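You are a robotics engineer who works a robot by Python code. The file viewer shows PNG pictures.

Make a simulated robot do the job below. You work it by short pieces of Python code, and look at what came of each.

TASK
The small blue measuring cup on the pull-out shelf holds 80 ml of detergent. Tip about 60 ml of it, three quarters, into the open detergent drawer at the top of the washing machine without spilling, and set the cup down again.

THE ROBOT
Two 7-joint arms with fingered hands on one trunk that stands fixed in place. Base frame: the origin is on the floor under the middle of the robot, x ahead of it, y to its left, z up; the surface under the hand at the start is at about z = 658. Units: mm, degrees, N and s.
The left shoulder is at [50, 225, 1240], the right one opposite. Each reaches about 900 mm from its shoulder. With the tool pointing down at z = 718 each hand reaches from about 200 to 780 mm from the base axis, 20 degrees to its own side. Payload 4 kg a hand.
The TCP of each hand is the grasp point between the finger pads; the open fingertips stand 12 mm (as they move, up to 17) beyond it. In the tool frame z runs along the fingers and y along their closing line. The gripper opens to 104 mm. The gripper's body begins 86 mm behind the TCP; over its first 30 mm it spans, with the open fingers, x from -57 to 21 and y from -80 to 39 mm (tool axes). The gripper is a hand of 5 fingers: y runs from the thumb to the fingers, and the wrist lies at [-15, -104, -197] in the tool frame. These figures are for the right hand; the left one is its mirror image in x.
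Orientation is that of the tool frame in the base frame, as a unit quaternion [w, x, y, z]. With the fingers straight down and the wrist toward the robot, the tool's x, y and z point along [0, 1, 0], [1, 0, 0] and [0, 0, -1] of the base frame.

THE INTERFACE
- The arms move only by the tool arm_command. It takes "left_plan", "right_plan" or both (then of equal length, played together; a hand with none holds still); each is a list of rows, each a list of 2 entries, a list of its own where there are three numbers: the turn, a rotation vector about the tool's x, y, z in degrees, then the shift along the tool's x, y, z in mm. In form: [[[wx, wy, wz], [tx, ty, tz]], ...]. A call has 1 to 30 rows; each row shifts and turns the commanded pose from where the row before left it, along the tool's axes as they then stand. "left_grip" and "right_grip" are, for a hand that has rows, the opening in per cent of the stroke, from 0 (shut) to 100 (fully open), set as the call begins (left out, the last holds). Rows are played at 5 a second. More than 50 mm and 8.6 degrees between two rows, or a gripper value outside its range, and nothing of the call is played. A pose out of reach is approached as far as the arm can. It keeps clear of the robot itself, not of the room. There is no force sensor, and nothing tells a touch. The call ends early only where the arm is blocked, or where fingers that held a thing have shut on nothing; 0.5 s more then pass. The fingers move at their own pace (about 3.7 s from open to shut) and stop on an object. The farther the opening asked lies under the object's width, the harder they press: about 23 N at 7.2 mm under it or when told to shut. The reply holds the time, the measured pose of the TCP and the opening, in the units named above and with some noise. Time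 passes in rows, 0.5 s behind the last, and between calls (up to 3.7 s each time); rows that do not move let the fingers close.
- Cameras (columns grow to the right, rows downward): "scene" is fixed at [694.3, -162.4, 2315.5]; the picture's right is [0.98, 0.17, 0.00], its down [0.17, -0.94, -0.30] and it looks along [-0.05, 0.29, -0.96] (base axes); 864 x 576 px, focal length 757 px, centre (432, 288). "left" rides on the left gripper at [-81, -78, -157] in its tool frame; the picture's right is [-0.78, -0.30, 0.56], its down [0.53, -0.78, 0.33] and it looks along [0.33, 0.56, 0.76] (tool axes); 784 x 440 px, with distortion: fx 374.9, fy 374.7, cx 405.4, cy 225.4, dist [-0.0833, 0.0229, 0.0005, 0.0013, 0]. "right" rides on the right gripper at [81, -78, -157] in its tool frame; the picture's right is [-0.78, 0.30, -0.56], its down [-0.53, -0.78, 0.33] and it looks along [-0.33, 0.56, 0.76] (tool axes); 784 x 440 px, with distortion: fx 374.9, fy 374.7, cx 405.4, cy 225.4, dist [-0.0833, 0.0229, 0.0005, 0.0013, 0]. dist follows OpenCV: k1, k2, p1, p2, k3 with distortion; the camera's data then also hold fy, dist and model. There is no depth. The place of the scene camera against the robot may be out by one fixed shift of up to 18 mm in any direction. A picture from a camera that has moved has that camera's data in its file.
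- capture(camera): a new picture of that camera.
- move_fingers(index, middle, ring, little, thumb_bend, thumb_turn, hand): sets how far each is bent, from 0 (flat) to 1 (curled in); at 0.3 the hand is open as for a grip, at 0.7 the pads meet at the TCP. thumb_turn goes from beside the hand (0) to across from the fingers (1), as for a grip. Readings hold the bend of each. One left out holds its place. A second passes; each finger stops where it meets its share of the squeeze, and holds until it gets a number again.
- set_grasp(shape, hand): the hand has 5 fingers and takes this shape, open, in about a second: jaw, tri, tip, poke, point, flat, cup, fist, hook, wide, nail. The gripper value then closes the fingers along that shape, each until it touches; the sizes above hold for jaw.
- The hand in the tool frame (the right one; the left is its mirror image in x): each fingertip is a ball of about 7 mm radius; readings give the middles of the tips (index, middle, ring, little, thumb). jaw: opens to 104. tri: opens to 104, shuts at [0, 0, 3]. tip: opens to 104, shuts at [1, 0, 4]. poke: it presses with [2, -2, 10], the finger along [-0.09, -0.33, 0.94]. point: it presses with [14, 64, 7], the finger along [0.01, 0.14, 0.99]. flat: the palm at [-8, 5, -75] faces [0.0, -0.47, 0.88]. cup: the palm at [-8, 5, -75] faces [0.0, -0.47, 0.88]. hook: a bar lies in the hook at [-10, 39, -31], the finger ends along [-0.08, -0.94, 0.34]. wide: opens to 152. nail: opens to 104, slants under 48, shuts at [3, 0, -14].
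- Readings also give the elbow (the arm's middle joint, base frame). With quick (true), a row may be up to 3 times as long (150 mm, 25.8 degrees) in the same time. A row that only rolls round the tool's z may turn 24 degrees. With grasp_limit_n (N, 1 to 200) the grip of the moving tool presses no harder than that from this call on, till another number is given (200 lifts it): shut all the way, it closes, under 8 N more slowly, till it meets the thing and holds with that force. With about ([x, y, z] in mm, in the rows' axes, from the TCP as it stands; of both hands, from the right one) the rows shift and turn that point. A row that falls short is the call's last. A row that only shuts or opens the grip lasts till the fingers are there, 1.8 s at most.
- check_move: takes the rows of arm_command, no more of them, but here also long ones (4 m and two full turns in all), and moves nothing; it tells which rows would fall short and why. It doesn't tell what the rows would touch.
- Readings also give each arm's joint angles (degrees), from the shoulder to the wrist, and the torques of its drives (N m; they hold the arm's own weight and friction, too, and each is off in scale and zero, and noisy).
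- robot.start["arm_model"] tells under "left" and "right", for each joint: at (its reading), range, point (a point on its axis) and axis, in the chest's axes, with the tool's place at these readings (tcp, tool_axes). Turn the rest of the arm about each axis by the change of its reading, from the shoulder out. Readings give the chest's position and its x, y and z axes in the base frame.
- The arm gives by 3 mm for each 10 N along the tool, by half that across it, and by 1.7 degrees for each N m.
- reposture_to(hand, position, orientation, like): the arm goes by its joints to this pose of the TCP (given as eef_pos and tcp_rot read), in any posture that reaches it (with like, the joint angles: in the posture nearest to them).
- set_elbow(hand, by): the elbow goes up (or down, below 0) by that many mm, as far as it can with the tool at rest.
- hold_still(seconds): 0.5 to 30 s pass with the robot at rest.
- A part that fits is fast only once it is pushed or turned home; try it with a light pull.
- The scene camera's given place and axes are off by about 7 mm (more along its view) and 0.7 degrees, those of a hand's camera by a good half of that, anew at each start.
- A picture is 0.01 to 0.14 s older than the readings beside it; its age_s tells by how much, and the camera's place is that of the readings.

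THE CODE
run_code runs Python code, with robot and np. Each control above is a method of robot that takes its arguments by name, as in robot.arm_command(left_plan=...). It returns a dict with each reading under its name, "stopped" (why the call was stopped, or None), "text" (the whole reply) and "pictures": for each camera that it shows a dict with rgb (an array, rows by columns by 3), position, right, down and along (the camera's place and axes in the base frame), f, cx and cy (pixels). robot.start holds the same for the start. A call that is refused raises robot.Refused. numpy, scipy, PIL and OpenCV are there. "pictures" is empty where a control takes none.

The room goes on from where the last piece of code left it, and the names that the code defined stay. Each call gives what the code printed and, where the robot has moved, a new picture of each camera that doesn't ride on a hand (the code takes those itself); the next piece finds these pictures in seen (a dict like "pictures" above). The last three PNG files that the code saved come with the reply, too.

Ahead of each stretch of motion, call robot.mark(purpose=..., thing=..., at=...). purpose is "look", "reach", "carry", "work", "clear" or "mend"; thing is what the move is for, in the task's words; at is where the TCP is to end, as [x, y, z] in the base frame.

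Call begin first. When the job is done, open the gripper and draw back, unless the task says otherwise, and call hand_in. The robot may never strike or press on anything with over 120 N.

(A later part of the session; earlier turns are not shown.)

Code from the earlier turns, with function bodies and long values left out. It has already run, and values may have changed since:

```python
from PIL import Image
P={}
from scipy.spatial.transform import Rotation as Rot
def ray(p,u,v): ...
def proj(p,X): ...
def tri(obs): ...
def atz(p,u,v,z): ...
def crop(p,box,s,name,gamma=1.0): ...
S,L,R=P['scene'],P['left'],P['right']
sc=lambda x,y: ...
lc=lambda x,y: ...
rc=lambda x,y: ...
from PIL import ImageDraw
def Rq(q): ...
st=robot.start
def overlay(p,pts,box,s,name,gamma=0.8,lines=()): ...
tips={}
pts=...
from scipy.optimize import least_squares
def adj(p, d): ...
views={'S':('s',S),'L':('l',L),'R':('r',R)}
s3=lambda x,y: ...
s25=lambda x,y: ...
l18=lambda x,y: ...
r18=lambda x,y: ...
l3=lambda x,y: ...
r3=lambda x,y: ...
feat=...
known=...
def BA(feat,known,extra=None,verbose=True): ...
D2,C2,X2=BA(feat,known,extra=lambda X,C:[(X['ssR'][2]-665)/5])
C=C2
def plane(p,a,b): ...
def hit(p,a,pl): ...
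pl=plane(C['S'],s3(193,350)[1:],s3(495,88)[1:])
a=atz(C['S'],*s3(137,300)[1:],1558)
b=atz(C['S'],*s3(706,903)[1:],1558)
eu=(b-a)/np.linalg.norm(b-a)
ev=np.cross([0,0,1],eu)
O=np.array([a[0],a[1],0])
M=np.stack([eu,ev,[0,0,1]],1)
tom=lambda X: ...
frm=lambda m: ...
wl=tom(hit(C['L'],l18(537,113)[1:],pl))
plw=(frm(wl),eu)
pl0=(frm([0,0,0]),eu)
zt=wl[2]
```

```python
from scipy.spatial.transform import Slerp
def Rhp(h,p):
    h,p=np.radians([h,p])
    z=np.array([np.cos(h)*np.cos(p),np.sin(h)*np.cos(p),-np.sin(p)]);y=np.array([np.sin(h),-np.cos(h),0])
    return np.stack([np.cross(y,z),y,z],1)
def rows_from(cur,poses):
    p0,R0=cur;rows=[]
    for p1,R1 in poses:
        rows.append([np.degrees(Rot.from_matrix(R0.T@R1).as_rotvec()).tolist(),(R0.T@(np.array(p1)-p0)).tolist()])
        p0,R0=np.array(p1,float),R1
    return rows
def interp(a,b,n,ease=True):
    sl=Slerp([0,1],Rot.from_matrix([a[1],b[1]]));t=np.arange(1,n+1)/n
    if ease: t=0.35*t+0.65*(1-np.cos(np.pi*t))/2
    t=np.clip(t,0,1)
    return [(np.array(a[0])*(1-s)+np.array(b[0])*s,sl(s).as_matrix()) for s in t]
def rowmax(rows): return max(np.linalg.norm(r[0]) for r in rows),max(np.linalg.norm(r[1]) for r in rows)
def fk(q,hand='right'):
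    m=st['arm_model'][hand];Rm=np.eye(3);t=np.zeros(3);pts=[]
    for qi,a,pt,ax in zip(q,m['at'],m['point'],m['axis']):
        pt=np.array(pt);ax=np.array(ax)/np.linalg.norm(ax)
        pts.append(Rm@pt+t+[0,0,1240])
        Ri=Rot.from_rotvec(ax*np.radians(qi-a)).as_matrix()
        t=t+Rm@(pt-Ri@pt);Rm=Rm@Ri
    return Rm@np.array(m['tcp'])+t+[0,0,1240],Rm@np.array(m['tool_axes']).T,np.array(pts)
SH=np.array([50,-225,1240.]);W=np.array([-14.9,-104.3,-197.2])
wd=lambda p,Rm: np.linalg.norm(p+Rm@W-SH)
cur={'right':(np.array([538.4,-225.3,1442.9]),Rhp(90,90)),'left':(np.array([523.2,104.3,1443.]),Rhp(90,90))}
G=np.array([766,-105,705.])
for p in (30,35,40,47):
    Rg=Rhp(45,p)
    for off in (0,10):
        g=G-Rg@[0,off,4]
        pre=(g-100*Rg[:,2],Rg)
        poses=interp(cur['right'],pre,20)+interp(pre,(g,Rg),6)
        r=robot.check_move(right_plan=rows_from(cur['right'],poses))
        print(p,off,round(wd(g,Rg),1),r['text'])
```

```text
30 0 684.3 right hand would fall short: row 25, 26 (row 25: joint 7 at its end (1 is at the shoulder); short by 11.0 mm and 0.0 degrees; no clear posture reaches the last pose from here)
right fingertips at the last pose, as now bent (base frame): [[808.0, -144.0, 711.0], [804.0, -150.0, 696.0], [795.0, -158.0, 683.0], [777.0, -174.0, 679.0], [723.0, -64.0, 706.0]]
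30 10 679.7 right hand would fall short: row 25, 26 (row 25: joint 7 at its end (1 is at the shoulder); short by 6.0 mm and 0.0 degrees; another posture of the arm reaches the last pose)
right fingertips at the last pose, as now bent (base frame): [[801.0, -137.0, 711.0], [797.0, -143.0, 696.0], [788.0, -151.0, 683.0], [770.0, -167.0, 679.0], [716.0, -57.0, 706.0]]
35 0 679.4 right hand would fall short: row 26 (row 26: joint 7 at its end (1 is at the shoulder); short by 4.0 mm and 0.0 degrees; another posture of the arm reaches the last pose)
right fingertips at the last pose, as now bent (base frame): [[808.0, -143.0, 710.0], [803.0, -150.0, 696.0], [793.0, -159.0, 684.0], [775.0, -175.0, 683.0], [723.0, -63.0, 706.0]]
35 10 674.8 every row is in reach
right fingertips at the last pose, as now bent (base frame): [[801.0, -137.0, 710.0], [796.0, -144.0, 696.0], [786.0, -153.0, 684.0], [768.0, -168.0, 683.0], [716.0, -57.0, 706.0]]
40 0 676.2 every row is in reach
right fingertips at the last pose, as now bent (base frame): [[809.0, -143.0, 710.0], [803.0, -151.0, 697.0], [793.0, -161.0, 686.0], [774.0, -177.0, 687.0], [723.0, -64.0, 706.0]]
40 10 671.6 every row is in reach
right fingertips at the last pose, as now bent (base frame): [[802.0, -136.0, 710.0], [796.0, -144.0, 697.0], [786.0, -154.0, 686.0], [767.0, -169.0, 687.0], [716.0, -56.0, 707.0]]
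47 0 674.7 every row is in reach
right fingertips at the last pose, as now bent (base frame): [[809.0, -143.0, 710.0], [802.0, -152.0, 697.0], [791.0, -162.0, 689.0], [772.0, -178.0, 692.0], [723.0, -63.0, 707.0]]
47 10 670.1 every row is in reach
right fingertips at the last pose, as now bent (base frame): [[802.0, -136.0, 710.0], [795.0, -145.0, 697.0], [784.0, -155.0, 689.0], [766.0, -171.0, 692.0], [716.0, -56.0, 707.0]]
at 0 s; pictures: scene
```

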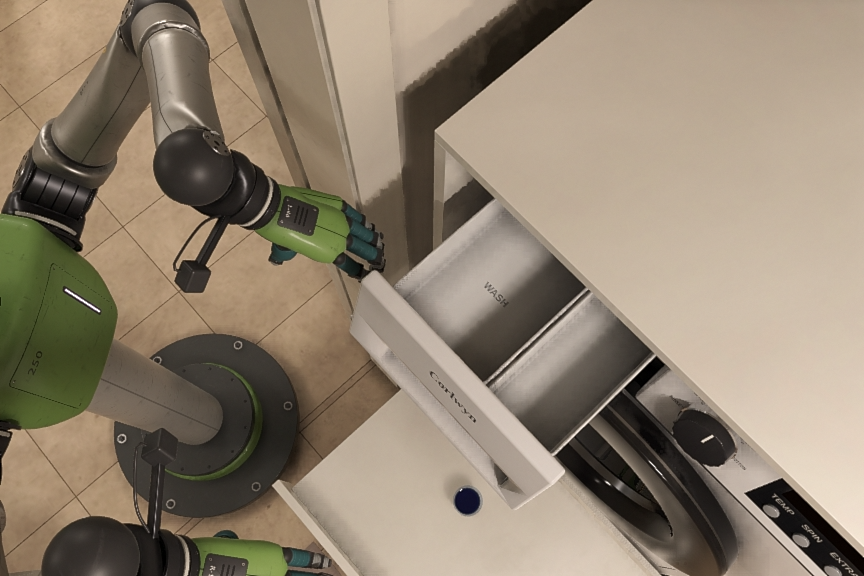

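```python
rng=np.array(st['arm_model']['right']['range'])
def swivel(pts):
    a=pts[5]-SH;a/=np.linalg.norm(a);d=np.array([0,0,-1.]);d-=a*(d@a);d/=np.linalg.norm(d);o=np.cross(d,a)
    e=pts[3]-SH
    return np.degrees(np.arctan2(e@o,e@d))
def fk2(q):
    m=st['arm_model']['right'];Rm=np.eye(3)
    for qi,a,ax in list(zip(q,m['at'],m['axis']))[:3]:
        Rm=Rm@Rot.from_rotvec(np.array(ax)/np.linalg.norm(ax)*np.radians(qi-a)).as_matrix()
    return Rm@np.array(m['axis'][3])
def ik(p,Rm,q0,sw=None,bounded=True):
    def res(q):
        a,b,pts=fk(q)
        r=list(a-p)+list(np.degrees(Rot.from_matrix(Rm.T@b).as_rotvec())*4)
        if sw is not None: r.append((swivel(pts)-sw)*0.2)
        return np.array(r+list((q-q0)*0.003))
    s=least_squares(res,np.clip(q0,rng[:,0]+.1,rng[:,1]-.1),bounds=(rng[:,0],rng[:,1]) if bounded else (-np.inf,np.inf),max_nfev=60)
    return s.x,np.linalg.norm(s.fun[:6])
q0=np.array(st['right_joint angles']);print('swivel start',swivel(fk(q0)[2]))
def tilt(h,phi,th):
    d=np.radians(h+phi);ax=np.array([-np.sin(d),np.cos(d),0])
    return Rot.from_rotvec(ax*np.radians(th)).as_matrix()
Rg=Rhp(45,35)
tests={'mid':(np.array([600,-200,1050.]),Rhp(60,55)),'pre':(G-Rg@[0,5,100],Rg),'grasp':(G-Rg@[0,8,4],Rg),'up1':(np.array([650,-170,1000.]),Rg),'up2':(np.array([590,-130,1400.]),Rhp(48,35)),'up3':(np.array([590,-100,1620.]),Rhp(52,35)),
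'p20':(frm([110,35,1610]),tilt(56,80,20)@Rhp(56,35)),'p45':(frm([115,45,1600]),tilt(56,80,45)@Rhp(56,35)),'p72':(frm([115,50,1600]),tilt(56,80,72)@Rhp(56,35))}
for n,(p,Rm) in tests.items():
    print(n,round(wd(p,Rm)))
    for sw in (10,45,80):
        out=[]
        for w in ([60,-50,60],[-60,-50,120],[-60,50,-60],[100,50,-20]):
            q,e=ik(p,Rm,np.array([60,20,-30,50]+w,float),sw)
            if e<1 and not any(np.abs(q-o).max()<3 for o in out): out.append(q)
        print('   ',sw,[o.round(0).tolist() for o in out])
```

```text
swivel start 72.07302679917
mid 400
    10 [[29.0, 10.0, -2.0, 115.0, 15.0, -94.0, 51.0], [29.0, 12.0, -3.0, 115.0, -164.0, 94.0, -127.0]]
    45 [[37.0, 38.0, -25.0, 115.0, 32.0, -82.0, 79.0], [37.0, 38.0, -25.0, 115.0, -148.0, 82.0, -101.0]]
    80 [[68.0, 58.0, -70.0, 115.0, 42.0, -64.0, 104.0], [68.0, 58.0, -70.0, 115.0, -138.0, 64.0, -76.0]]
pre 595
    10 [[20.0, 4.0, -11.0, 65.0, -6.0, -22.0, 82.0]]
    45 [[28.0, 21.0, -43.0, 65.0, -19.0, -26.0, 129.0], [28.0, 21.0, -43.0, 65.0, 161.0, 26.0, -51.0]]
    80 [[46.0, 29.0, -80.0, 65.0, -22.0, -33.0, 165.0], [46.0, 29.0, -80.0, 65.0, 158.0, 33.0, -15.0]]
grasp 676
    10 [[40.0, -4.0, -16.0, 21.0, -92.0, -7.0, 172.0], [40.0, -4.0, -16.0, 21.0, 88.0, 7.0, -8.0]]
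    45 [[43.0, 1.0, -51.0, 21.0, 115.0, 14.0, -1.0]]
    80 [[49.0, 4.0, -85.0, 21.0, -43.0, -19.0, -168.0], [49.0, 4.0, -86.0, 21.0, 137.0, 19.0, 12.0]]
up1 429
    10 [[19.0, 7.0, -7.0, 109.0, 3.0, -65.0, 75.0]]
    45 [[29.0, 33.0, -33.0, 109.0, 8.0, -62.0, 108.0]]
    80 [[59.0, 50.0, -75.0, 109.0, 10.0, -57.0, 141.0]]
up2 437
    10 [[78.0, 14.0, -18.0, 107.0, 24.0, -115.0, 90.0], [78.0, 14.0, -18.0, 107.0, -156.0, 115.0, -90.0]]
    45 [[85.0, 27.0, -33.0, 107.0, 41.0, -106.0, 105.0], [85.0, 27.0, -33.0, 107.0, -139.0, 106.0, -75.0]]
    80 [[112.0, 45.0, -71.0, 107.0, 63.0, -84.0, 123.0], [112.0, 45.0, -71.0, 107.0, -117.0, 84.0, -57.0]]
up3 599
    10 [[113.0, -3.0, -5.0, 64.0, 11.0, -113.0, 73.0], [113.0, -1.0, -9.0, 64.0, -164.0, 112.0, -104.0], [114.0, -16.0, 17.0, 64.0, 164.0, 112.0, -122.0]]
    45 [[119.0, 14.0, -36.0, 64.0, 46.0, -104.0, 90.0], [119.0, 14.0, -36.0, 64.0, -134.0, 104.0, -90.0]]
    80 [[134.0, 24.0, -71.0, 64.0, 77.0, -87.0, 99.0], [134.0, 24.0, -71.0, 64.0, -103.0, 87.0, -81.0]]
p20 664
    10 [[117.0, -19.0, 1.0, 33.0, -8.0, -76.0, 62.0], [119.0, -11.0, -24.0, 33.0, -164.0, 75.0, -110.0], [118.0, -21.0, 10.0, 33.0, 164.0, 75.0, -121.0]]
    45 [[120.0, -10.0, -32.0, 33.0, 23.0, -74.0, 72.0], [120.0, -9.0, -32.0, 33.0, -157.0, 74.0, -108.0], [118.0, -21.0, 10.0, 33.0, 164.0, 75.0, -121.0]]
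    80 [[127.0, -3.0, -65.0, 33.0, 54.0, -68.0, 80.0], [127.0, -3.0, -65.0, 33.0, -126.0, 68.0, -100.0]]
p45 629
    10 [[103.0, -21.0, -3.0, 52.0, -17.0, -67.0, 45.0], [103.0, -21.0, -3.0, 52.0, 163.0, 67.0, -135.0]]
    45 [[108.0, -7.0, -34.0, 52.0, 8.0, -68.0, 62.0], [111.0, -3.0, -44.0, 52.0, -164.0, 67.0, -113.0], [103.0, -21.0, -5.0, 52.0, 164.0, 67.0, -134.0]]
    80 [[119.0, 2.0, -65.0, 52.0, 33.0, -62.0, 78.0], [119.0, 2.0, -65.0, 52.0, -147.0, 62.0, -102.0]]
p72 601
    10 [[92.0, -21.0, -8.0, 63.0, -19.0, -50.0, 26.0], [92.0, -21.0, -8.0, 63.0, 161.0, 50.0, -154.0]]
    45 [[99.0, -4.0, -37.0, 63.0, -3.0, -54.0, 50.0]]
    80 [[113.0, 7.0, -67.0, 63.0, 12.0, -52.0, 73.0]]
at 0 s; pictures: none, as the robot has not moved
```

```python
def show(r,h='right'):
    p=np.array(r[h+'_eef_pos']);Rm=Rq(r[h+'_tcp_rot'])
    print('t',r['time_s'],'stopped',r['stopped'],h,'pos',p,'err',p-cur[h][0],'roterr',np.degrees(Rot.from_matrix(Rm@cur[h][1].T).as_rotvec()))
    print(' q',r[h+'_joint angles'],'elbow',r[h+'_elbow'],'width',r[h+'_gripper_width'])
def go(poses=None,lposes=None,**kw):
    if poses: kw['right_plan']=rows_from(cur['right'],poses);print('rowmax',rowmax(kw['right_plan']))
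    if lposes: kw['left_plan']=rows_from(cur['left'],lposes)
    r=robot.arm_command(**kw)
    if poses: cur['right']=(np.array(poses[-1][0]),poses[-1][1]);show(r)
    if lposes: cur['left']=(np.array(lposes[-1][0]),lposes[-1][1]);show(r,'left')
    return r
RD={}
def snap(name,c='right',save=True):
    r=robot.capture(camera=c);P[name]=r['pictures'][c];RD[name]=r
    if save: crop(P[name],(0,0,P[name]['rgb'].shape[1],P[name]['rgb'].shape[0]),1.8,name+'.png',0.8)
    return P[name]
w1=(np.array([620,-215,960.]),Rhp(52,50))
poses=interp(cur['right'],w1,14)
print(robot.check_move(right_plan=rows_from(cur['right'],poses))['text'])
robot.mark(purpose='reach',thing='small blue measuring cup',at=[758,-105,707])
r=go(poses)
snap('R1');
```

```text
every row is in reach
right fingertips at the last pose, as now bent (base frame): [[670.0, -245.0, 962.0], [663.0, -255.0, 950.0], [653.0, -267.0, 942.0], [637.0, -285.0, 947.0], [574.0, -177.0, 959.0]]
rowmax (np.float64(5.316560836205308), np.float64(47.672261903701646))
t 3.3 stopped None right pos [ 618.9 -213.4  961.1] err [-1.1  1.6  1.1] roterr [ 0.19 -0.13  0.04]
 q [66.3, 57.0, -84.2, 109.4, 23.7, -53.6, 125.9] elbow [242.1, -510.3, 1159.6] width 103.6
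at 3 s; pictures: scene, R1.png
```

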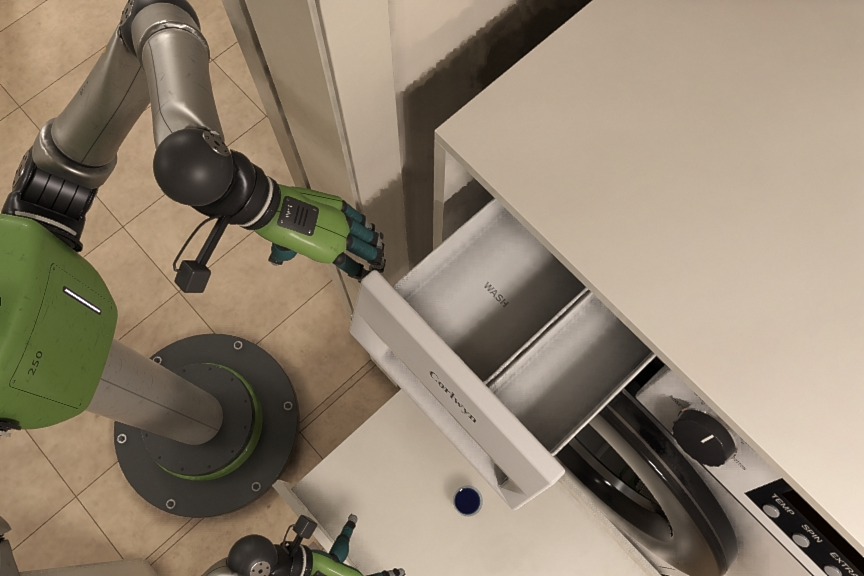

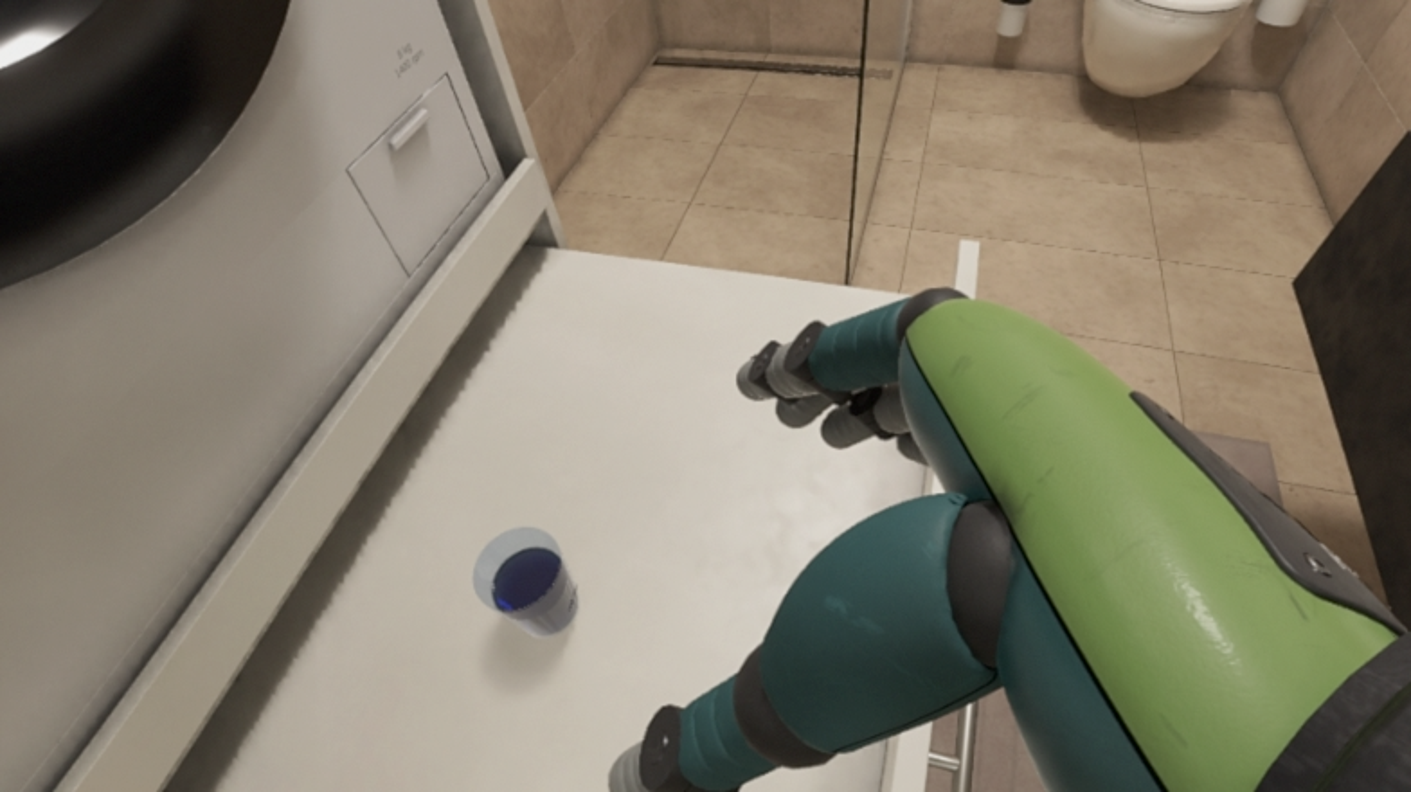

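```python
def snapn(name,c='right',n=6):
    ps=[];rs=[]
    for i in range(n):
        r=robot.capture(camera=c);ps.append(r['pictures'][c]);rs.append(r)
    p=dict(ps[-1]);p['rgb']=np.mean([q['rgb'] for q in ps],0)
    for k in ('position','right','down','along'): p[k]=np.mean([q[k] for q in ps],0)
    P[name]=p;RD[name]=rs
    return p
p=snapn('R1')
print([ (r.get('time_s'),r['pictures']['right']['position']) for r in RD['R1']])
print(RD['R1'][0]['text'])
crop(p,(250,280,340,370),11,'a.png',0.8)
crop(p,(170,20,340,170),7,'b.png',0.8)
crop(R,(250,90,350,170),10,'c.png',0.8)
```

```text
[(None, array([ 532.8, -196.9, 1133.3])), (None, array([ 532.8, -196.9, 1133.3])), (None, array([ 532.8, -196.9, 1133.3])), (None, array([ 532.8, -196.9, 1133.3])), (None, array([ 532.8, -196.9, 1133.3])), (None, array([ 532.8, -196.9, 1133.3]))]
taken
at 3 s; pictures: a.png, b.png, c.png
```

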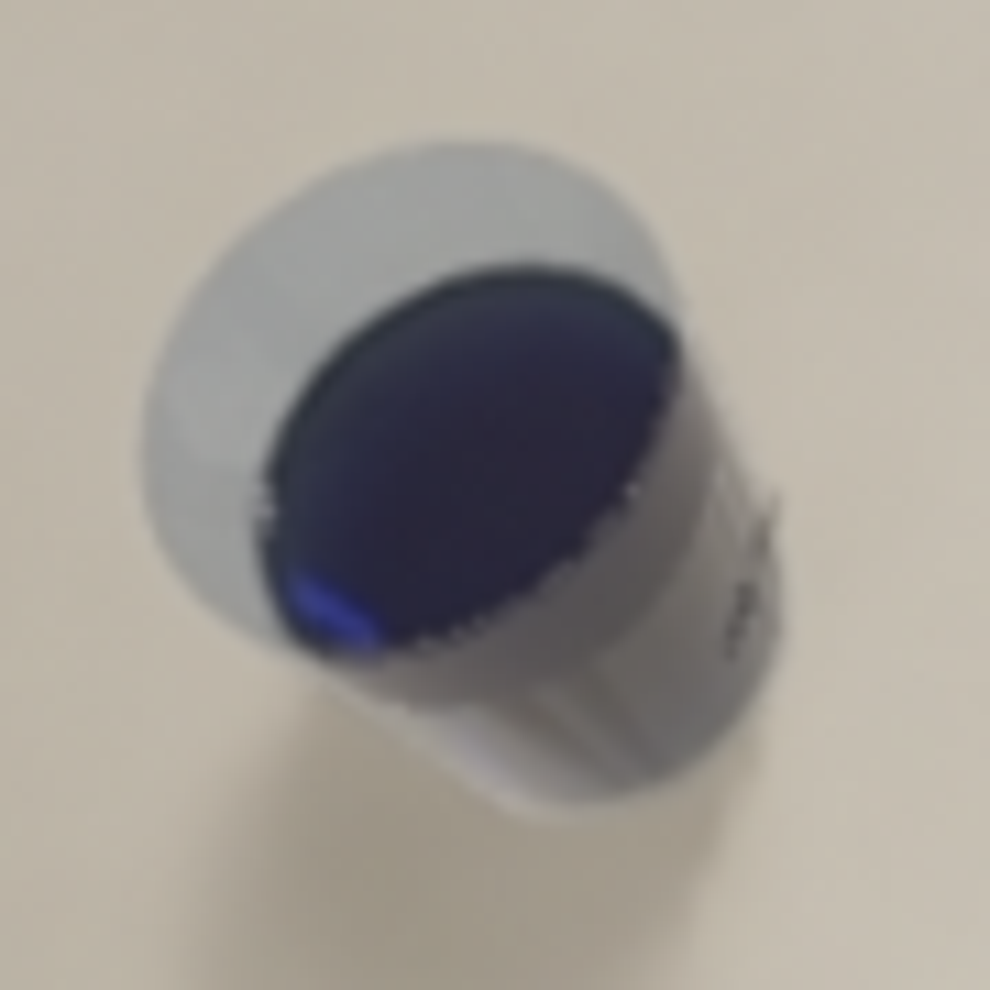

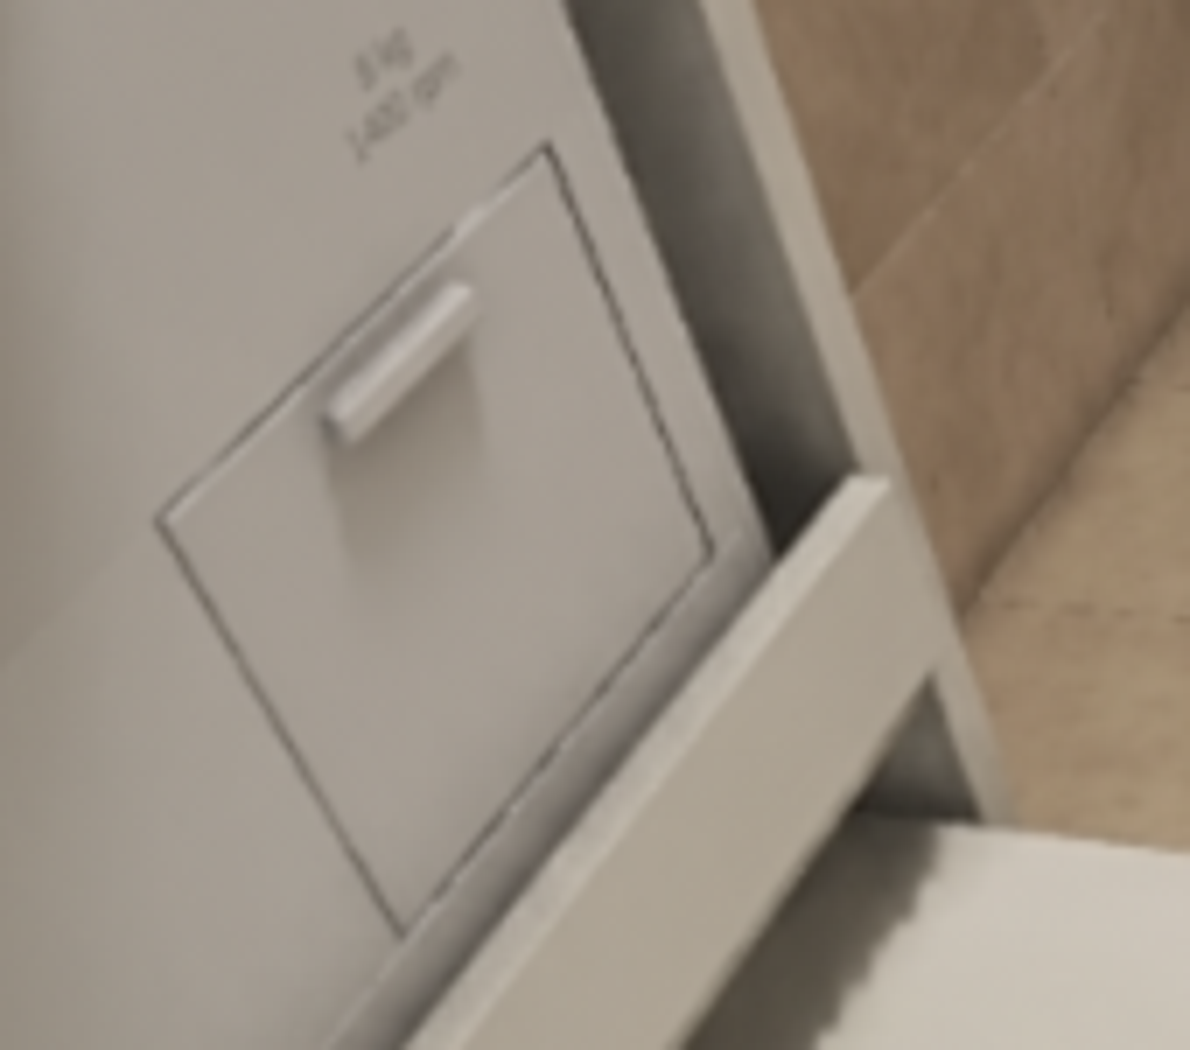

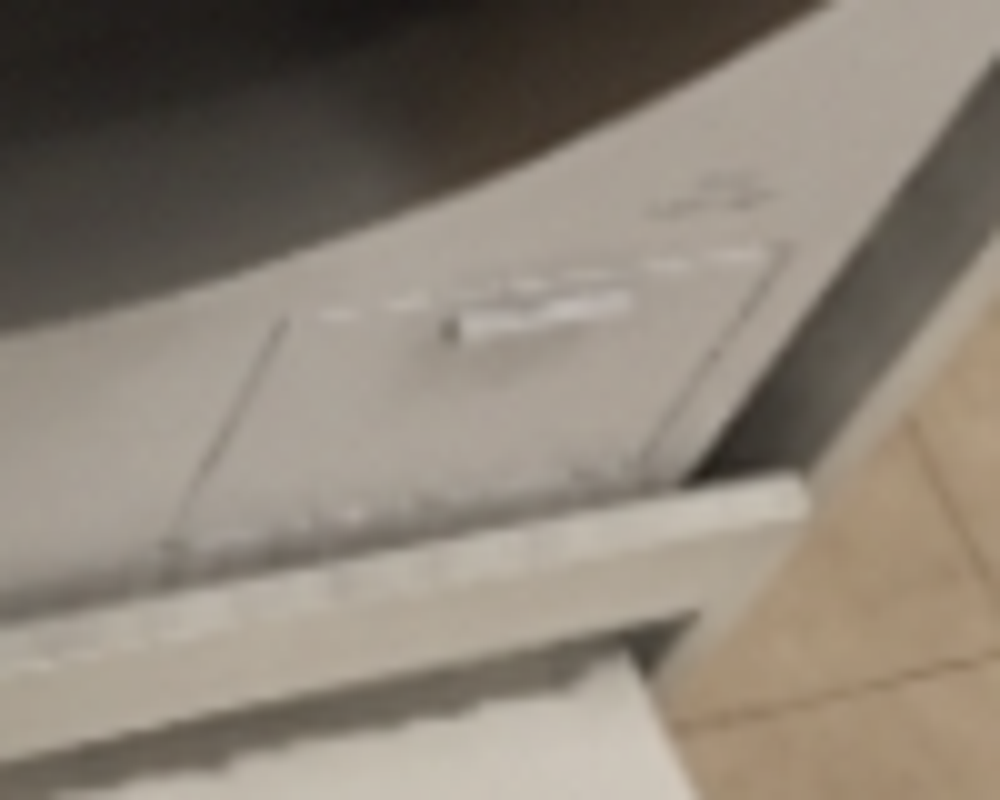

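```python
views['R1']=('r',P['R1'])
def cp(v,x0,y0,s): return lambda x,y:(v,x0+x/s-.5,y0+y/s-.5)
a1=cp('R1',250,280,11);b1=cp('R1',170,20,7);c0=cp('R',250,90,10);f1=cp('R1',0,0,1.8)
sa=cp('S',437,470,12);ra=cp('R',182,214,12);la=cp('L',601,185,12)
feat.pop('liq',None)
feat.update({'hTL':[b1(158,520),c0(286,320)],'hTR':[b1(547,145),c0(790,245)],'hBL':[b1(403,937),c0(168,553)],'hBR':[b1(712,552),c0(637,465)],
 'plR':[l18(1018,128),c0(798,474),b1(852,475)],'plRb':[c0(700,612),b1(932,675)],
 'sfR':[l18(1388,82),r18(702,500),f1(960,240)],'sfR2':[l18(1407,80),r18(708,510),f1(980,241)],
 'drain':[r18(800,150),f1(656,63)]})
circ={'rim':[a1(*q) for q in [(140,450),(165,345),(230,245),(330,175),(460,138),(560,160),(640,225),(678,300),(160,560),(220,625),(430,650),(524,601),(604,524),(664,422)]]+[sa(*q) for q in [(195,370),(370,180),(552,370),(370,560)]]+[ra(*q) for q in [(370,186),(552,340),(500,230),(240,250)]]+[la(*q) for q in [(360,180),(172,340),(230,225),(490,230)]],
 'liq':[a1(*q) for q in [(256,520),(272,445),(338,353),(430,288),(530,262),(620,287),(670,330),(280,630),(440,710),(530,690),(620,630),(690,540),(712,450)]]+[sa(*q) for q in [(213,372),(365,215),(517,372),(365,532)]]+[ra(*q) for q in [(350,245),(505,385),(213,365)]]+[la(*q) for q in [(370,247),(218,380),(522,355)]],
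 'bot':[a1(*q) for q in [(540,820),(620,808),(700,762),(760,695),(783,620)]]+[la(375,572),ra(320,563)]}
def BA(feat,known,extra,y0,verbose=True):
    names=list(feat);ny=len(y0);nv=len(views)
    X0=[tri([(views[v][1],a,b) for v,a,b in feat[n]])[0] for n in names]
    def unpack(x):
        y=x[:ny];x=x[ny:]
        D={'s':x[0:6],'l':x[6:12],'r':x[12:18]}
        E=x[18:18+6*nv].reshape(-1,6)
        C={v:adj(p,D[k]+e) for (v,(k,p)),e in zip(views.items(),E)}
        return D,C,dict(zip(names,x[18+6*nv:].reshape(-1,3))),E,y
    def res(x):
        D,C,X,E,y=unpack(x);r=[]
        r+=list(D['s']/[10,10,14,.5,.5,.5])+list(D['l']/[3,3,4,.35,.35,.35])+list(D['r']/[3,3,4,.35,.35,.35])
        r+=list((E/[.7,.7,.7,.1,.1,.1]).ravel())
        for n in names:
            for v,a,b in feat[n]: r+=list((proj(C[v],X[n])[0]-[a,b])/0.7)
        for Xk,(v,a,b),s in known: r+=list((proj(C[v],Xk)[0]-[a,b])/s)
        r+=list(extra(X,C,y))
        return np.array(r)
    sol=least_squares(res,np.concatenate([y0,np.zeros(18+6*nv),np.ravel(X0)]),loss='soft_l1',f_scale=2,x_scale='jac',max_nfev=30)
    D,C,X,E,y=unpack(sol.x)
    if verbose:
        print('cost',sol.cost,D);print('y',y,'sd',np.sqrt(np.diag(np.linalg.pinv(sol.jac.T@sol.jac)))[:ny])
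        for n in names: print(n,X[n],[(v,(proj(C[v],X[n])[0]-[a,b]).round(1).tolist()) for v,a,b in feat[n]])
    return D,C,X,y
def cupres(X,C,y):
    r=[]
    for k,(z,rad) in zip(('rim','liq','bot'),y[2:8].reshape(3,2)):
        for v,a,b in circ[k]:
            Q=atz(C[v],a,b,z);mmpp=np.linalg.norm(Q-C[v]['position'])/C[v]['f']
            r.append((np.linalg.norm(Q[:2]-y[:2])-rad)/mmpp/0.6)
    r.append(X['drain'][2]/5)
    return r
D,C,X,y=BA(feat,known,cupres,np.array([768,-105,725,31,705,27,658,22.]))
print(np.round(cupres(X,C,y),1))
```

```text
cost 18.795138825490202 {'s': array([ 2.65,  2.9 , 16.19,  0.  ,  0.26, -0.42]), 'l': array([-5.41,  0.55, -4.13,  0.05, -0.14,  0.19]), 'r': array([ 1.63, -3.71,  8.29,  0.14,  0.08,  0.21])}
y [ 769.26 -104.18  729.28   29.72  704.22   26.13  665.04   25.29] sd [2.67 1.52 4.8  0.29 4.97 0.28 7.56 2.18]
sfL [ 381.13 -146.64  742.22] [('S', [-0.0, 0.1]), ('R', [-0.1, -0.1])]
sfL2 [ 386.25 -133.42  721.55] [('S', [0.0, -0.1]), ('R', [0.0, 0.0])]
sfR [ 930.88 -539.79  723.59] [('L', [0.3, 0.7]), ('R', [0.6, -0.7]), ('R1', [0.0, -0.1])]
sfR2 [ 919.16 -551.85  726.31] [('L', [0.8, -0.1]), ('R', [-0.2, -0.8]), ('R1', [-0.3, 0.2])]
ssR [ 918.98 -530.08  658.15] [('L', [-0.1, -0.1]), ('R', [-0.1, 0.2])]
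plL [652.92 193.16 779.13] [('L', [0.2, 0.3]), ('R', [0.1, -0.3])]
plR [1173.14 -195.94  774.98] [('L', [-0.8, 0.4]), ('R', [-0.1, 0.6]), ('R1', [0.3, -0.4])]
dtl [ 599.18   74.33 1560.47] [('S', [0.0, 0.1]), ('L', [-0.0, 0.0])]
dbl [ 568.95   33.48 1437.98] [('S', [0.1, -0.1]), ('L', [0.1, -0.0])]
hTL [1028.59  -75.25  885.95] [('R1', [0.0, -0.0]), ('R', [-0.0, -0.0])]
hTR [1138.66 -157.42  886.23] [('R1', [-0.1, 0.0]), ('R', [0.1, 0.1])]
hBL [1027.19  -76.3   785.02] [('R1', [0.1, -0.1]), ('R', [-0.3, -0.0])]
hBR [1134.65 -158.1   786.94] [('R1', [-0.1, 0.0]), ('R', [0.1, 0.1])]
plRb [1157.55 -197.32  721.73] [('R', [0.5, 0.2]), ('R1', [-0.3, 0.2])]
drain [2946.3  -732.88    0.47] [('R', [0.3, -0.1]), ('R1', [-0.1, 0.3])]
[-0.3 -0.6 -0.2 -0.5  0.4  0.  -0.1  0.6  0.7  0.8  0.5 -0.5 -1.1 -0.4 -0.2  0.5  0.2  0.7  0.2  0.3  0.6 -0.4 -0.4  0.1 -0.2 -0.4 -0.2 -0.1 -0.7 -0.1  0.9
  0.5  0.1  0.4  0.3 -0.1 -0.5  0.1  0.3 -0.4 -0.3 -0.3 -0.2  0.4 -0.2 -0.3 -0.1 -1.   0.4  0.4  0.2 -0.1  0.1 -0.9  0.4  0.   0.1]
at 3 s; pictures: none, as the robot has not moved
```

```python
G=np.array([769,-104,704.])
for p in (38,40,43):
  for h in (42,46,50):
    Rg=Rhp(h,p);g=G-Rg@[0,2,5]
    pre=(g-90*Rg[:,2],Rg)
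    poses=interp(cur['right'],pre,8)+interp(pre,(g,Rg),8)
    r=robot.check_move(right_plan=rows_from(cur['right'],poses))
    print(p,h,round(wd(g,Rg),1),r['text'].split('\n')[0],[ik(g,Rg,np.array([45,0,-sw,22,-20,-15,150.]),sw,False)[0].round(0).tolist() for sw in (20,50,80)])
print('door corner',atz(C['R'],*r18(95,572)[1:],0),atz(C['L'],*l18(1088,682)[1:],0),atz(C['L'],*l18(1083,745)[1:],0),atz(C['L'],*l18(1068,632)[1:],0))
```

```text
38 42 678.2 every row is in reach [[43.0, -4.0, -27.0, 18.0, -71.0, -13.0, 161.0], [46.0, -0.0, -56.0, 18.0, -50.0, -17.0, 170.0], [50.0, 1.0, -86.0, 18.0, -31.0, -20.0, 181.0]]
38 46 678.7 every row is in reach [[44.0, -3.0, -26.0, 17.0, -78.0, -8.0, 165.0], [47.0, 0.0, -55.0, 17.0, -57.0, -12.0, 175.0], [50.0, 2.0, -85.0, 17.0, -40.0, -15.0, 187.0]]
38 50 680.4 every row is in reach [[46.0, -3.0, -24.0, 13.0, -120.0, -4.0, 205.0], [48.0, -0.0, -54.0, 13.0, -84.0, -7.0, 198.0], [51.0, 1.0, -84.0, 13.0, -61.0, -10.0, 205.0]]
40 42 677.2 every row is in reach [[43.0, -3.0, -27.0, 19.0, -59.0, -14.0, 149.0], [46.0, 0.0, -56.0, 19.0, -41.0, -18.0, 160.0], [51.0, 2.0, -86.0, 19.0, -24.0, -21.0, 173.0]]
40 46 677.6 every row is in reach [[44.0, -3.0, -26.0, 18.0, -58.0, -9.0, 144.0], [47.0, 1.0, -55.0, 18.0, -44.0, -13.0, 160.0], [51.0, 2.0, -85.0, 18.0, -30.0, -16.0, 176.0]]
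40 50 679.1 every row is in reach [[45.0, -2.0, -25.0, 16.0, -61.0, -4.0, 145.0], [47.0, 1.0, -54.0, 16.0, -54.0, -8.0, 167.0], [51.0, 2.0, -84.0, 16.0, -42.0, -11.0, 185.0]]
43 42 676.4 every row is in reach [[43.0, -4.0, -27.0, 20.0, -48.0, -17.0, 135.0], [47.0, 0.0, -56.0, 20.0, -31.0, -20.0, 149.0], [52.0, 2.0, -86.0, 20.0, -14.0, -22.0, 163.0]]
43 46 676.5 every row is in reach [[44.0, -3.0, -26.0, 20.0, -42.0, -12.0, 126.0], [47.0, 1.0, -56.0, 20.0, -30.0, -15.0, 145.0], [52.0, 3.0, -85.0, 20.0, -17.0, -18.0, 162.0]]
43 50 677.7 every row is in reach [[44.0, -2.0, -25.0, 18.0, -31.0, -8.0, 113.0], [47.0, 2.0, -55.0, 18.0, -29.0, -10.0, 141.0], [52.0, 3.0, -84.0, 18.0, -22.0, -12.0, 164.0]]
door corner [536.79 208.97   0.  ] [534.6  208.74   0.  ] [434.24 278.45   0.  ] [636.34 193.43   0.  ]
at 3 s; pictures: scene
```

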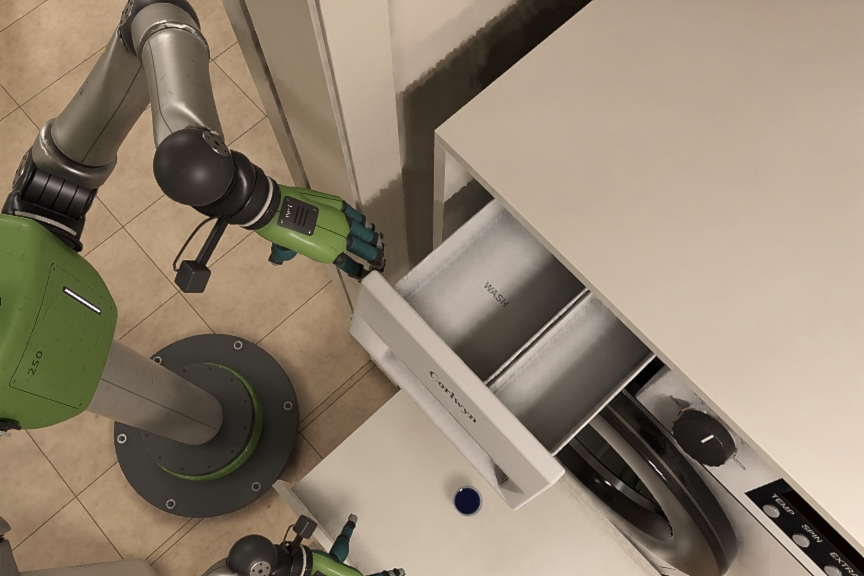

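```python
Rg=Rhp(44,41);g=G-Rg@[0,2,5]
pre=(g-75*Rg[:,2],Rg)
robot.mark(purpose='reach',thing='small blue measuring cup',at=g.round().tolist())
r=go(interp(cur['right'],pre,9))
p=snapn('R2')
crop(p,(0,0,784,440),1.8,'a.png',0.8)
t=np.linspace(0,2*np.pi,73)
def circle(c,z,r): return np.stack([c[0]+r*np.cos(t),c[1]+r*np.sin(t),z+0*t],1)
pc=adj(p,D['r']);uv=proj(pc,G)[0];print(uv)
box=(int(uv[0]-75),int(min(uv[1]+75,440)-150),int(uv[0]+75),int(min(uv[1]+75,440)));print(box)
overlay(pc,[],box,7,'b.png',lines=[circle(y,*y[2:4]),circle(y,*y[4:6]),circle(y,*y[6:8])])
crop(p,box,7,'c.png',0.8)
```

```text
rowmax (np.float64(1.8266048111801783), np.float64(36.30898329861875))
t 5.6 stopped None right pos [ 723.7 -142.5  754.9] err [-0.48  2.   -1.58] roterr [0.03 0.08 0.04]
 q [47.9, 23.8, -79.1, 59.0, -10.6, -34.9, 151.5] elbow [297.0, -351.3, 1023.5] width 103.6
[335.72 321.19]
(260, 246, 410, 396)
at 6 s; pictures: scene, a.png, b.png, c.png
```

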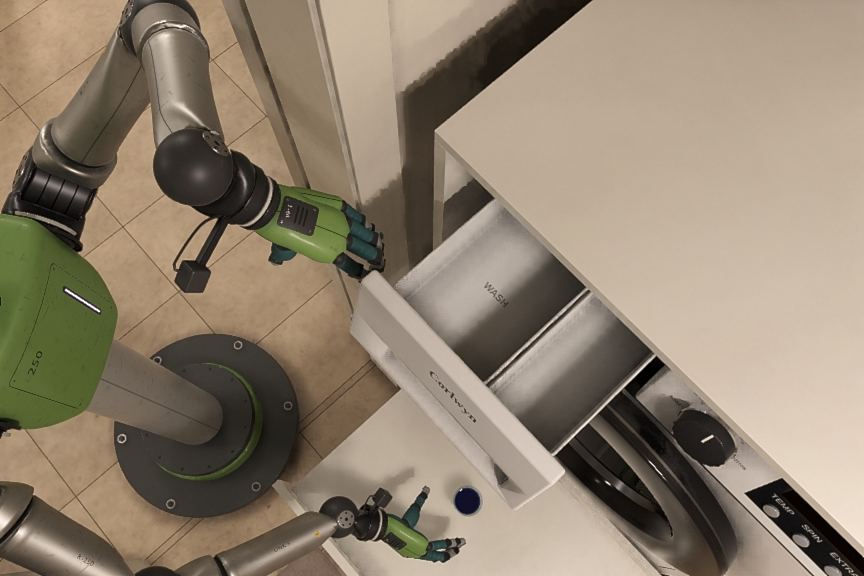

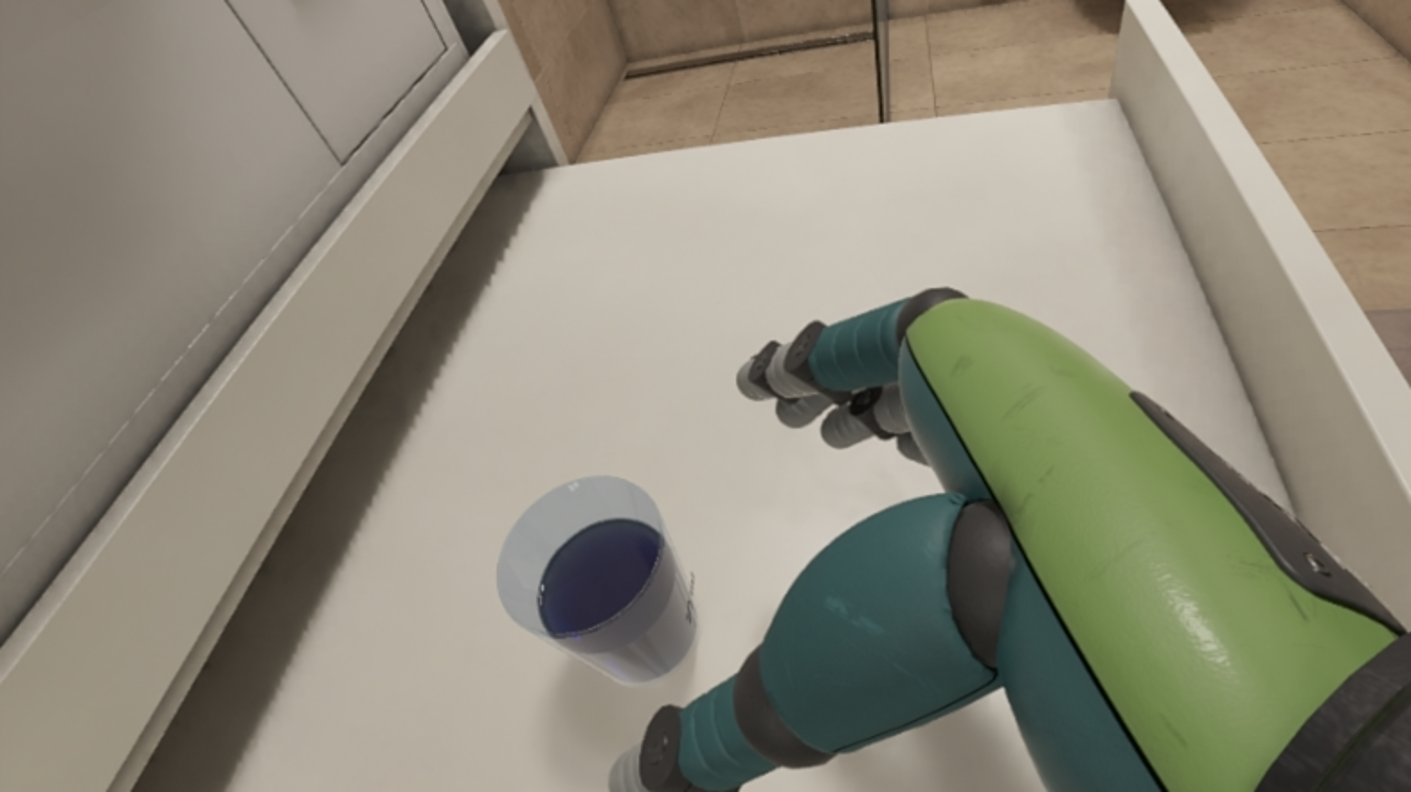

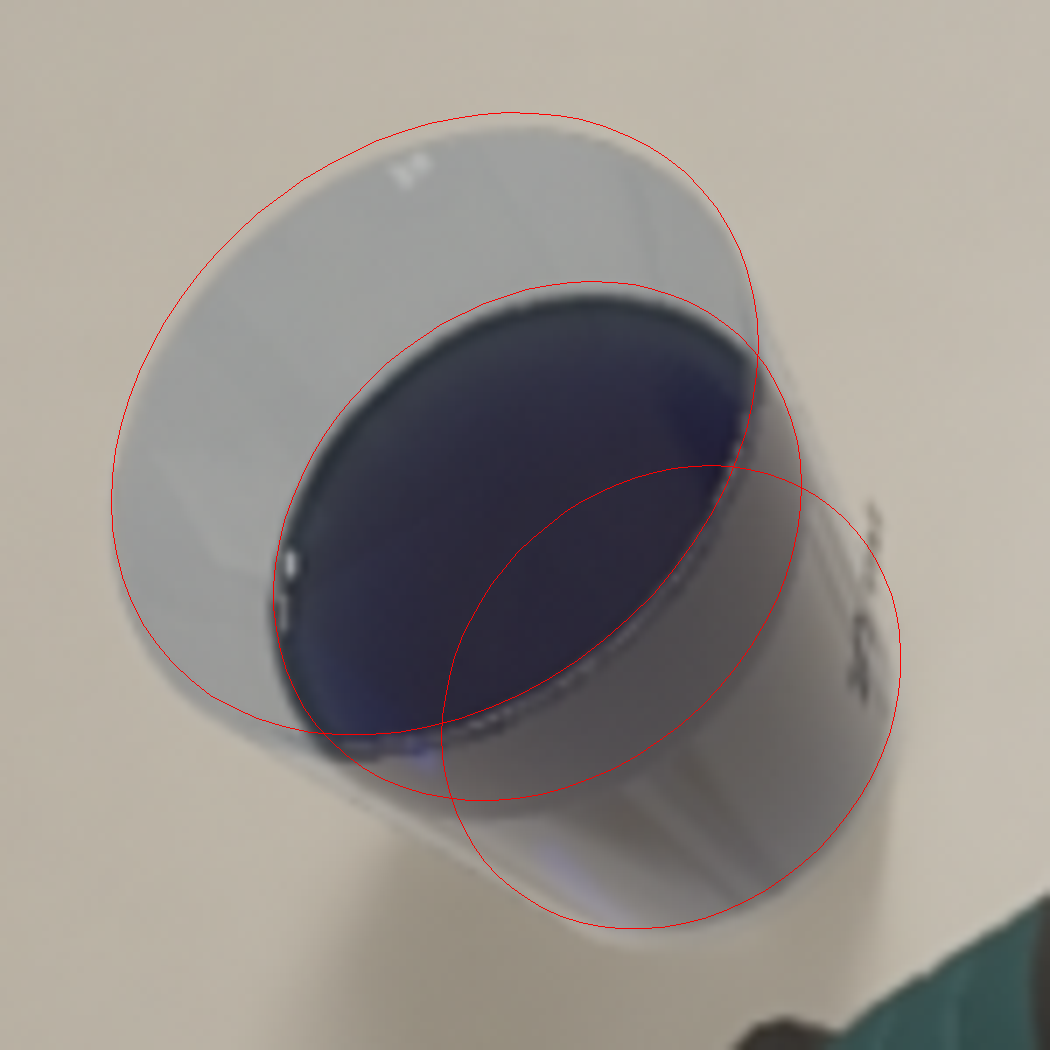

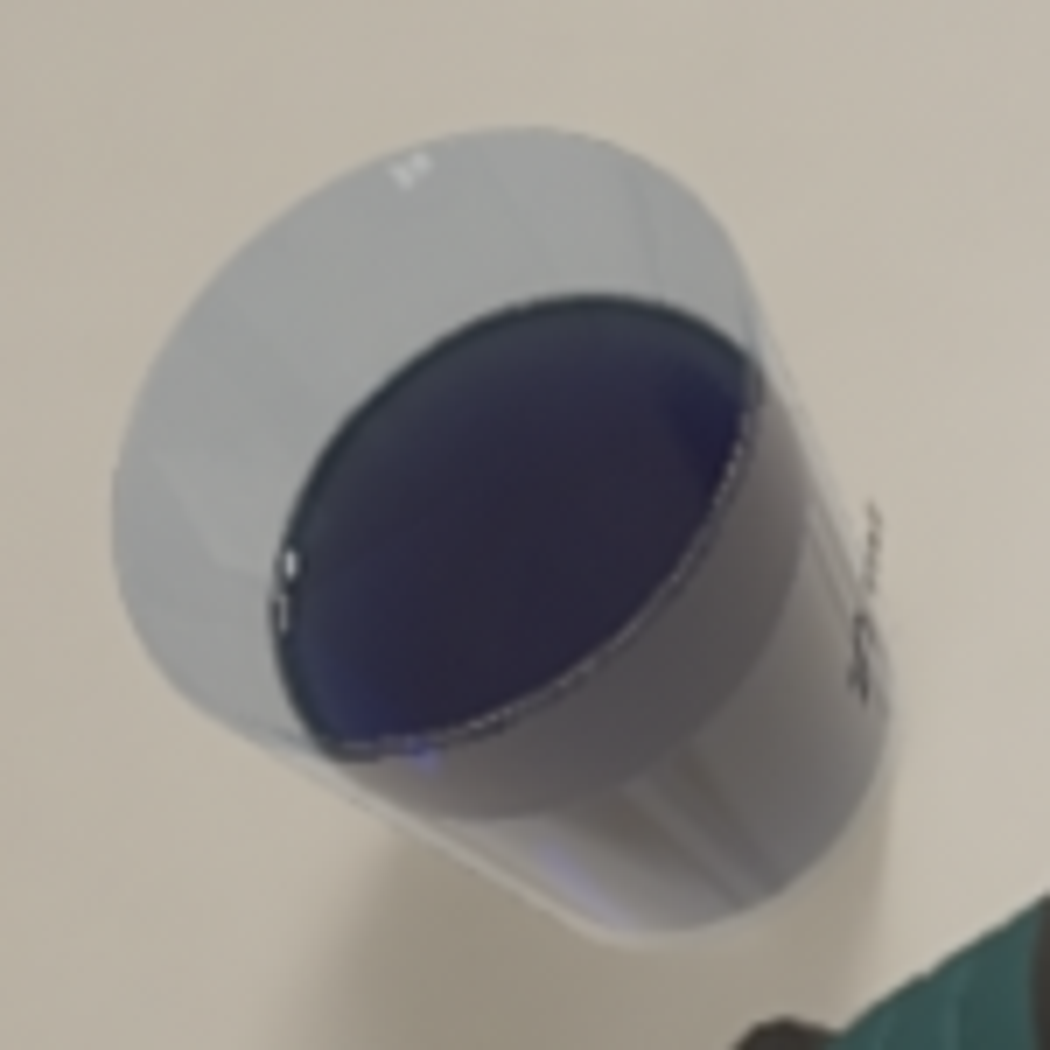

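```python
views['R2']=('r',P['R2'])
a2=cp('R2',260,246,7);f2=cp('R2',0,0,1.8)
circ['rim']+=[a2(*q) for q in [(110,520),(130,405),(200,280),(300,193),(400,146),(530,126),(630,147),(710,205),(748,280),(122,600),(175,692),(370,759),(500,732),(600,672),(690,576),(742,470)]]
circ['liq']+=[a2(*q) for q in [(269,610),(290,510),(350,410),(450,328),(590,293),(690,313),(740,345),(285,695),(490,820),(590,798),(700,732),(770,640),(803,530)]]
circ['bot']=[a2(*q) for q in [(600,941),(660,949),(740,930),(815,882),(870,810),(896,725)]]+circ['bot'][:2]
feat['hBL'].append(f2(343,165));feat['hBR'].append(f2(447,48));feat['plR'].append(f2(495,31));feat['plRb'].append(f2(532,105));feat['drain'].append(f2(626,76));feat['ssR'].append(f2(1118,98))
D,C,X,y=BA(feat,known,cupres,y)
print(np.round(cupres(X,C,y),1))
overlay(C['R2'],[],box,7,'b.png',lines=[circle(y,*y[2:4]),circle(y,*y[4:6]),circle(y,*y[6:8])])
```

```text
cost 26.244711970470902 {'s': array([ 2.73,  3.08, 17.68,  0.  ,  0.22, -0.38]), 'l': array([-5.34,  0.12, -4.27, -0.05, -0.11,  0.17]), 'r': array([ 1.55, -4.19,  9.03,  0.06,  0.07,  0.21])}
y [ 767.59 -104.36  730.46   29.73  705.9    26.15  662.74   24.03] sd [2.23 1.26 3.25 0.23 3.36 0.21 4.15 0.8 ]
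sfL [ 381.59 -146.58  750.54] [('S', [-0.0, 0.1]), ('R', [-0.1, -0.1])]
sfL2 [ 386.6  -133.47  729.66] [('S', [0.0, -0.1]), ('R', [0.0, 0.0])]
sfR [ 931.57 -540.75  720.69] [('L', [0.1, 0.9]), ('R', [0.6, -0.7]), ('R1', [0.2, -0.1])]
sfR2 [ 920.01 -553.    723.25] [('L', [0.6, 0.0]), ('R', [-0.1, -0.8]), ('R1', [-0.2, 0.2])]
ssR [ 916.   -527.63  662.  ] [('L', [0.1, -0.2]), ('R', [-0.2, 0.2]), ('R2', [-0.1, -0.0])]
plL [652.25 193.19 778.46] [('L', [0.1, 0.2]), ('R', [0.1, -0.1])]
plR [1177.41 -195.86  769.38] [('L', [-1.3, 0.4]), ('R', [0.0, 0.4]), ('R1', [0.6, 0.1]), ('R2', [-0.0, -0.3])]
dtl [ 598.81   74.   1560.6 ] [('S', [0.0, 0.1]), ('L', [-0.0, 0.0])]
dbl [ 568.53   33.24 1438.55] [('S', [0.1, -0.2]), ('L', [0.1, -0.0])]
hTL [1028.81  -75.04  884.33] [('R1', [0.0, -0.0]), ('R', [-0.0, -0.0])]
hTR [1139.3  -157.25  884.12] [('R1', [-0.1, 0.0]), ('R', [0.1, 0.0])]
hBL [1029.98  -75.35  780.67] [('R1', [0.4, 0.2]), ('R', [-0.3, -0.4]), ('R2', [-0.1, -0.1])]
hBR [1137.88 -157.79  782.43] [('R1', [0.2, 0.4]), ('R', [0.2, -0.2]), ('R2', [-0.1, -0.1])]
plRb [1161.43 -196.72  716.31] [('R', [0.4, -0.1]), ('R1', [-0.4, 0.5]), ('R2', [0.2, -0.2])]
drain [2937.19 -731.12    0.85] [('R', [0.2, 0.1]), ('R1', [-0.1, -0.3]), ('R2', [0.0, 0.5])]
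[-0.5 -0.8 -0.4 -0.6  0.3 -0.1 -0.3  0.4  0.5  0.5  0.  -0.9 -1.5 -0.7 -0.3  0.4  0.2  0.7  0.5  0.3  0.9 -0.3 -0.5  0.3 -0.2 -0.7 -0.6 -0.2  0.8  0.5 -0.2
 -0.1  0.4  0.6 -0.4 -0.5  0.2  0.   0.9  0.7  0.1 -0.7 -0.5 -0.4 -1.1 -0.6  0.5  0.1 -0.1  0.2  0.2 -0.1 -0.6  0.1  0.2 -0.5 -0.4 -0.3 -0.2  0.7 -0.2 -0.3
 -0.4 -0.8  0.1  0.2 -0.1  0.2  0.7 -0.   0.1  0.2  0.1 -0.2 -0.3  0.6  0.4 -0.1  0.1  0.5  0.3  0.3 -0.2 -1.1  0.5 -0.3  0.2]
at 6 s; pictures: b.png
```

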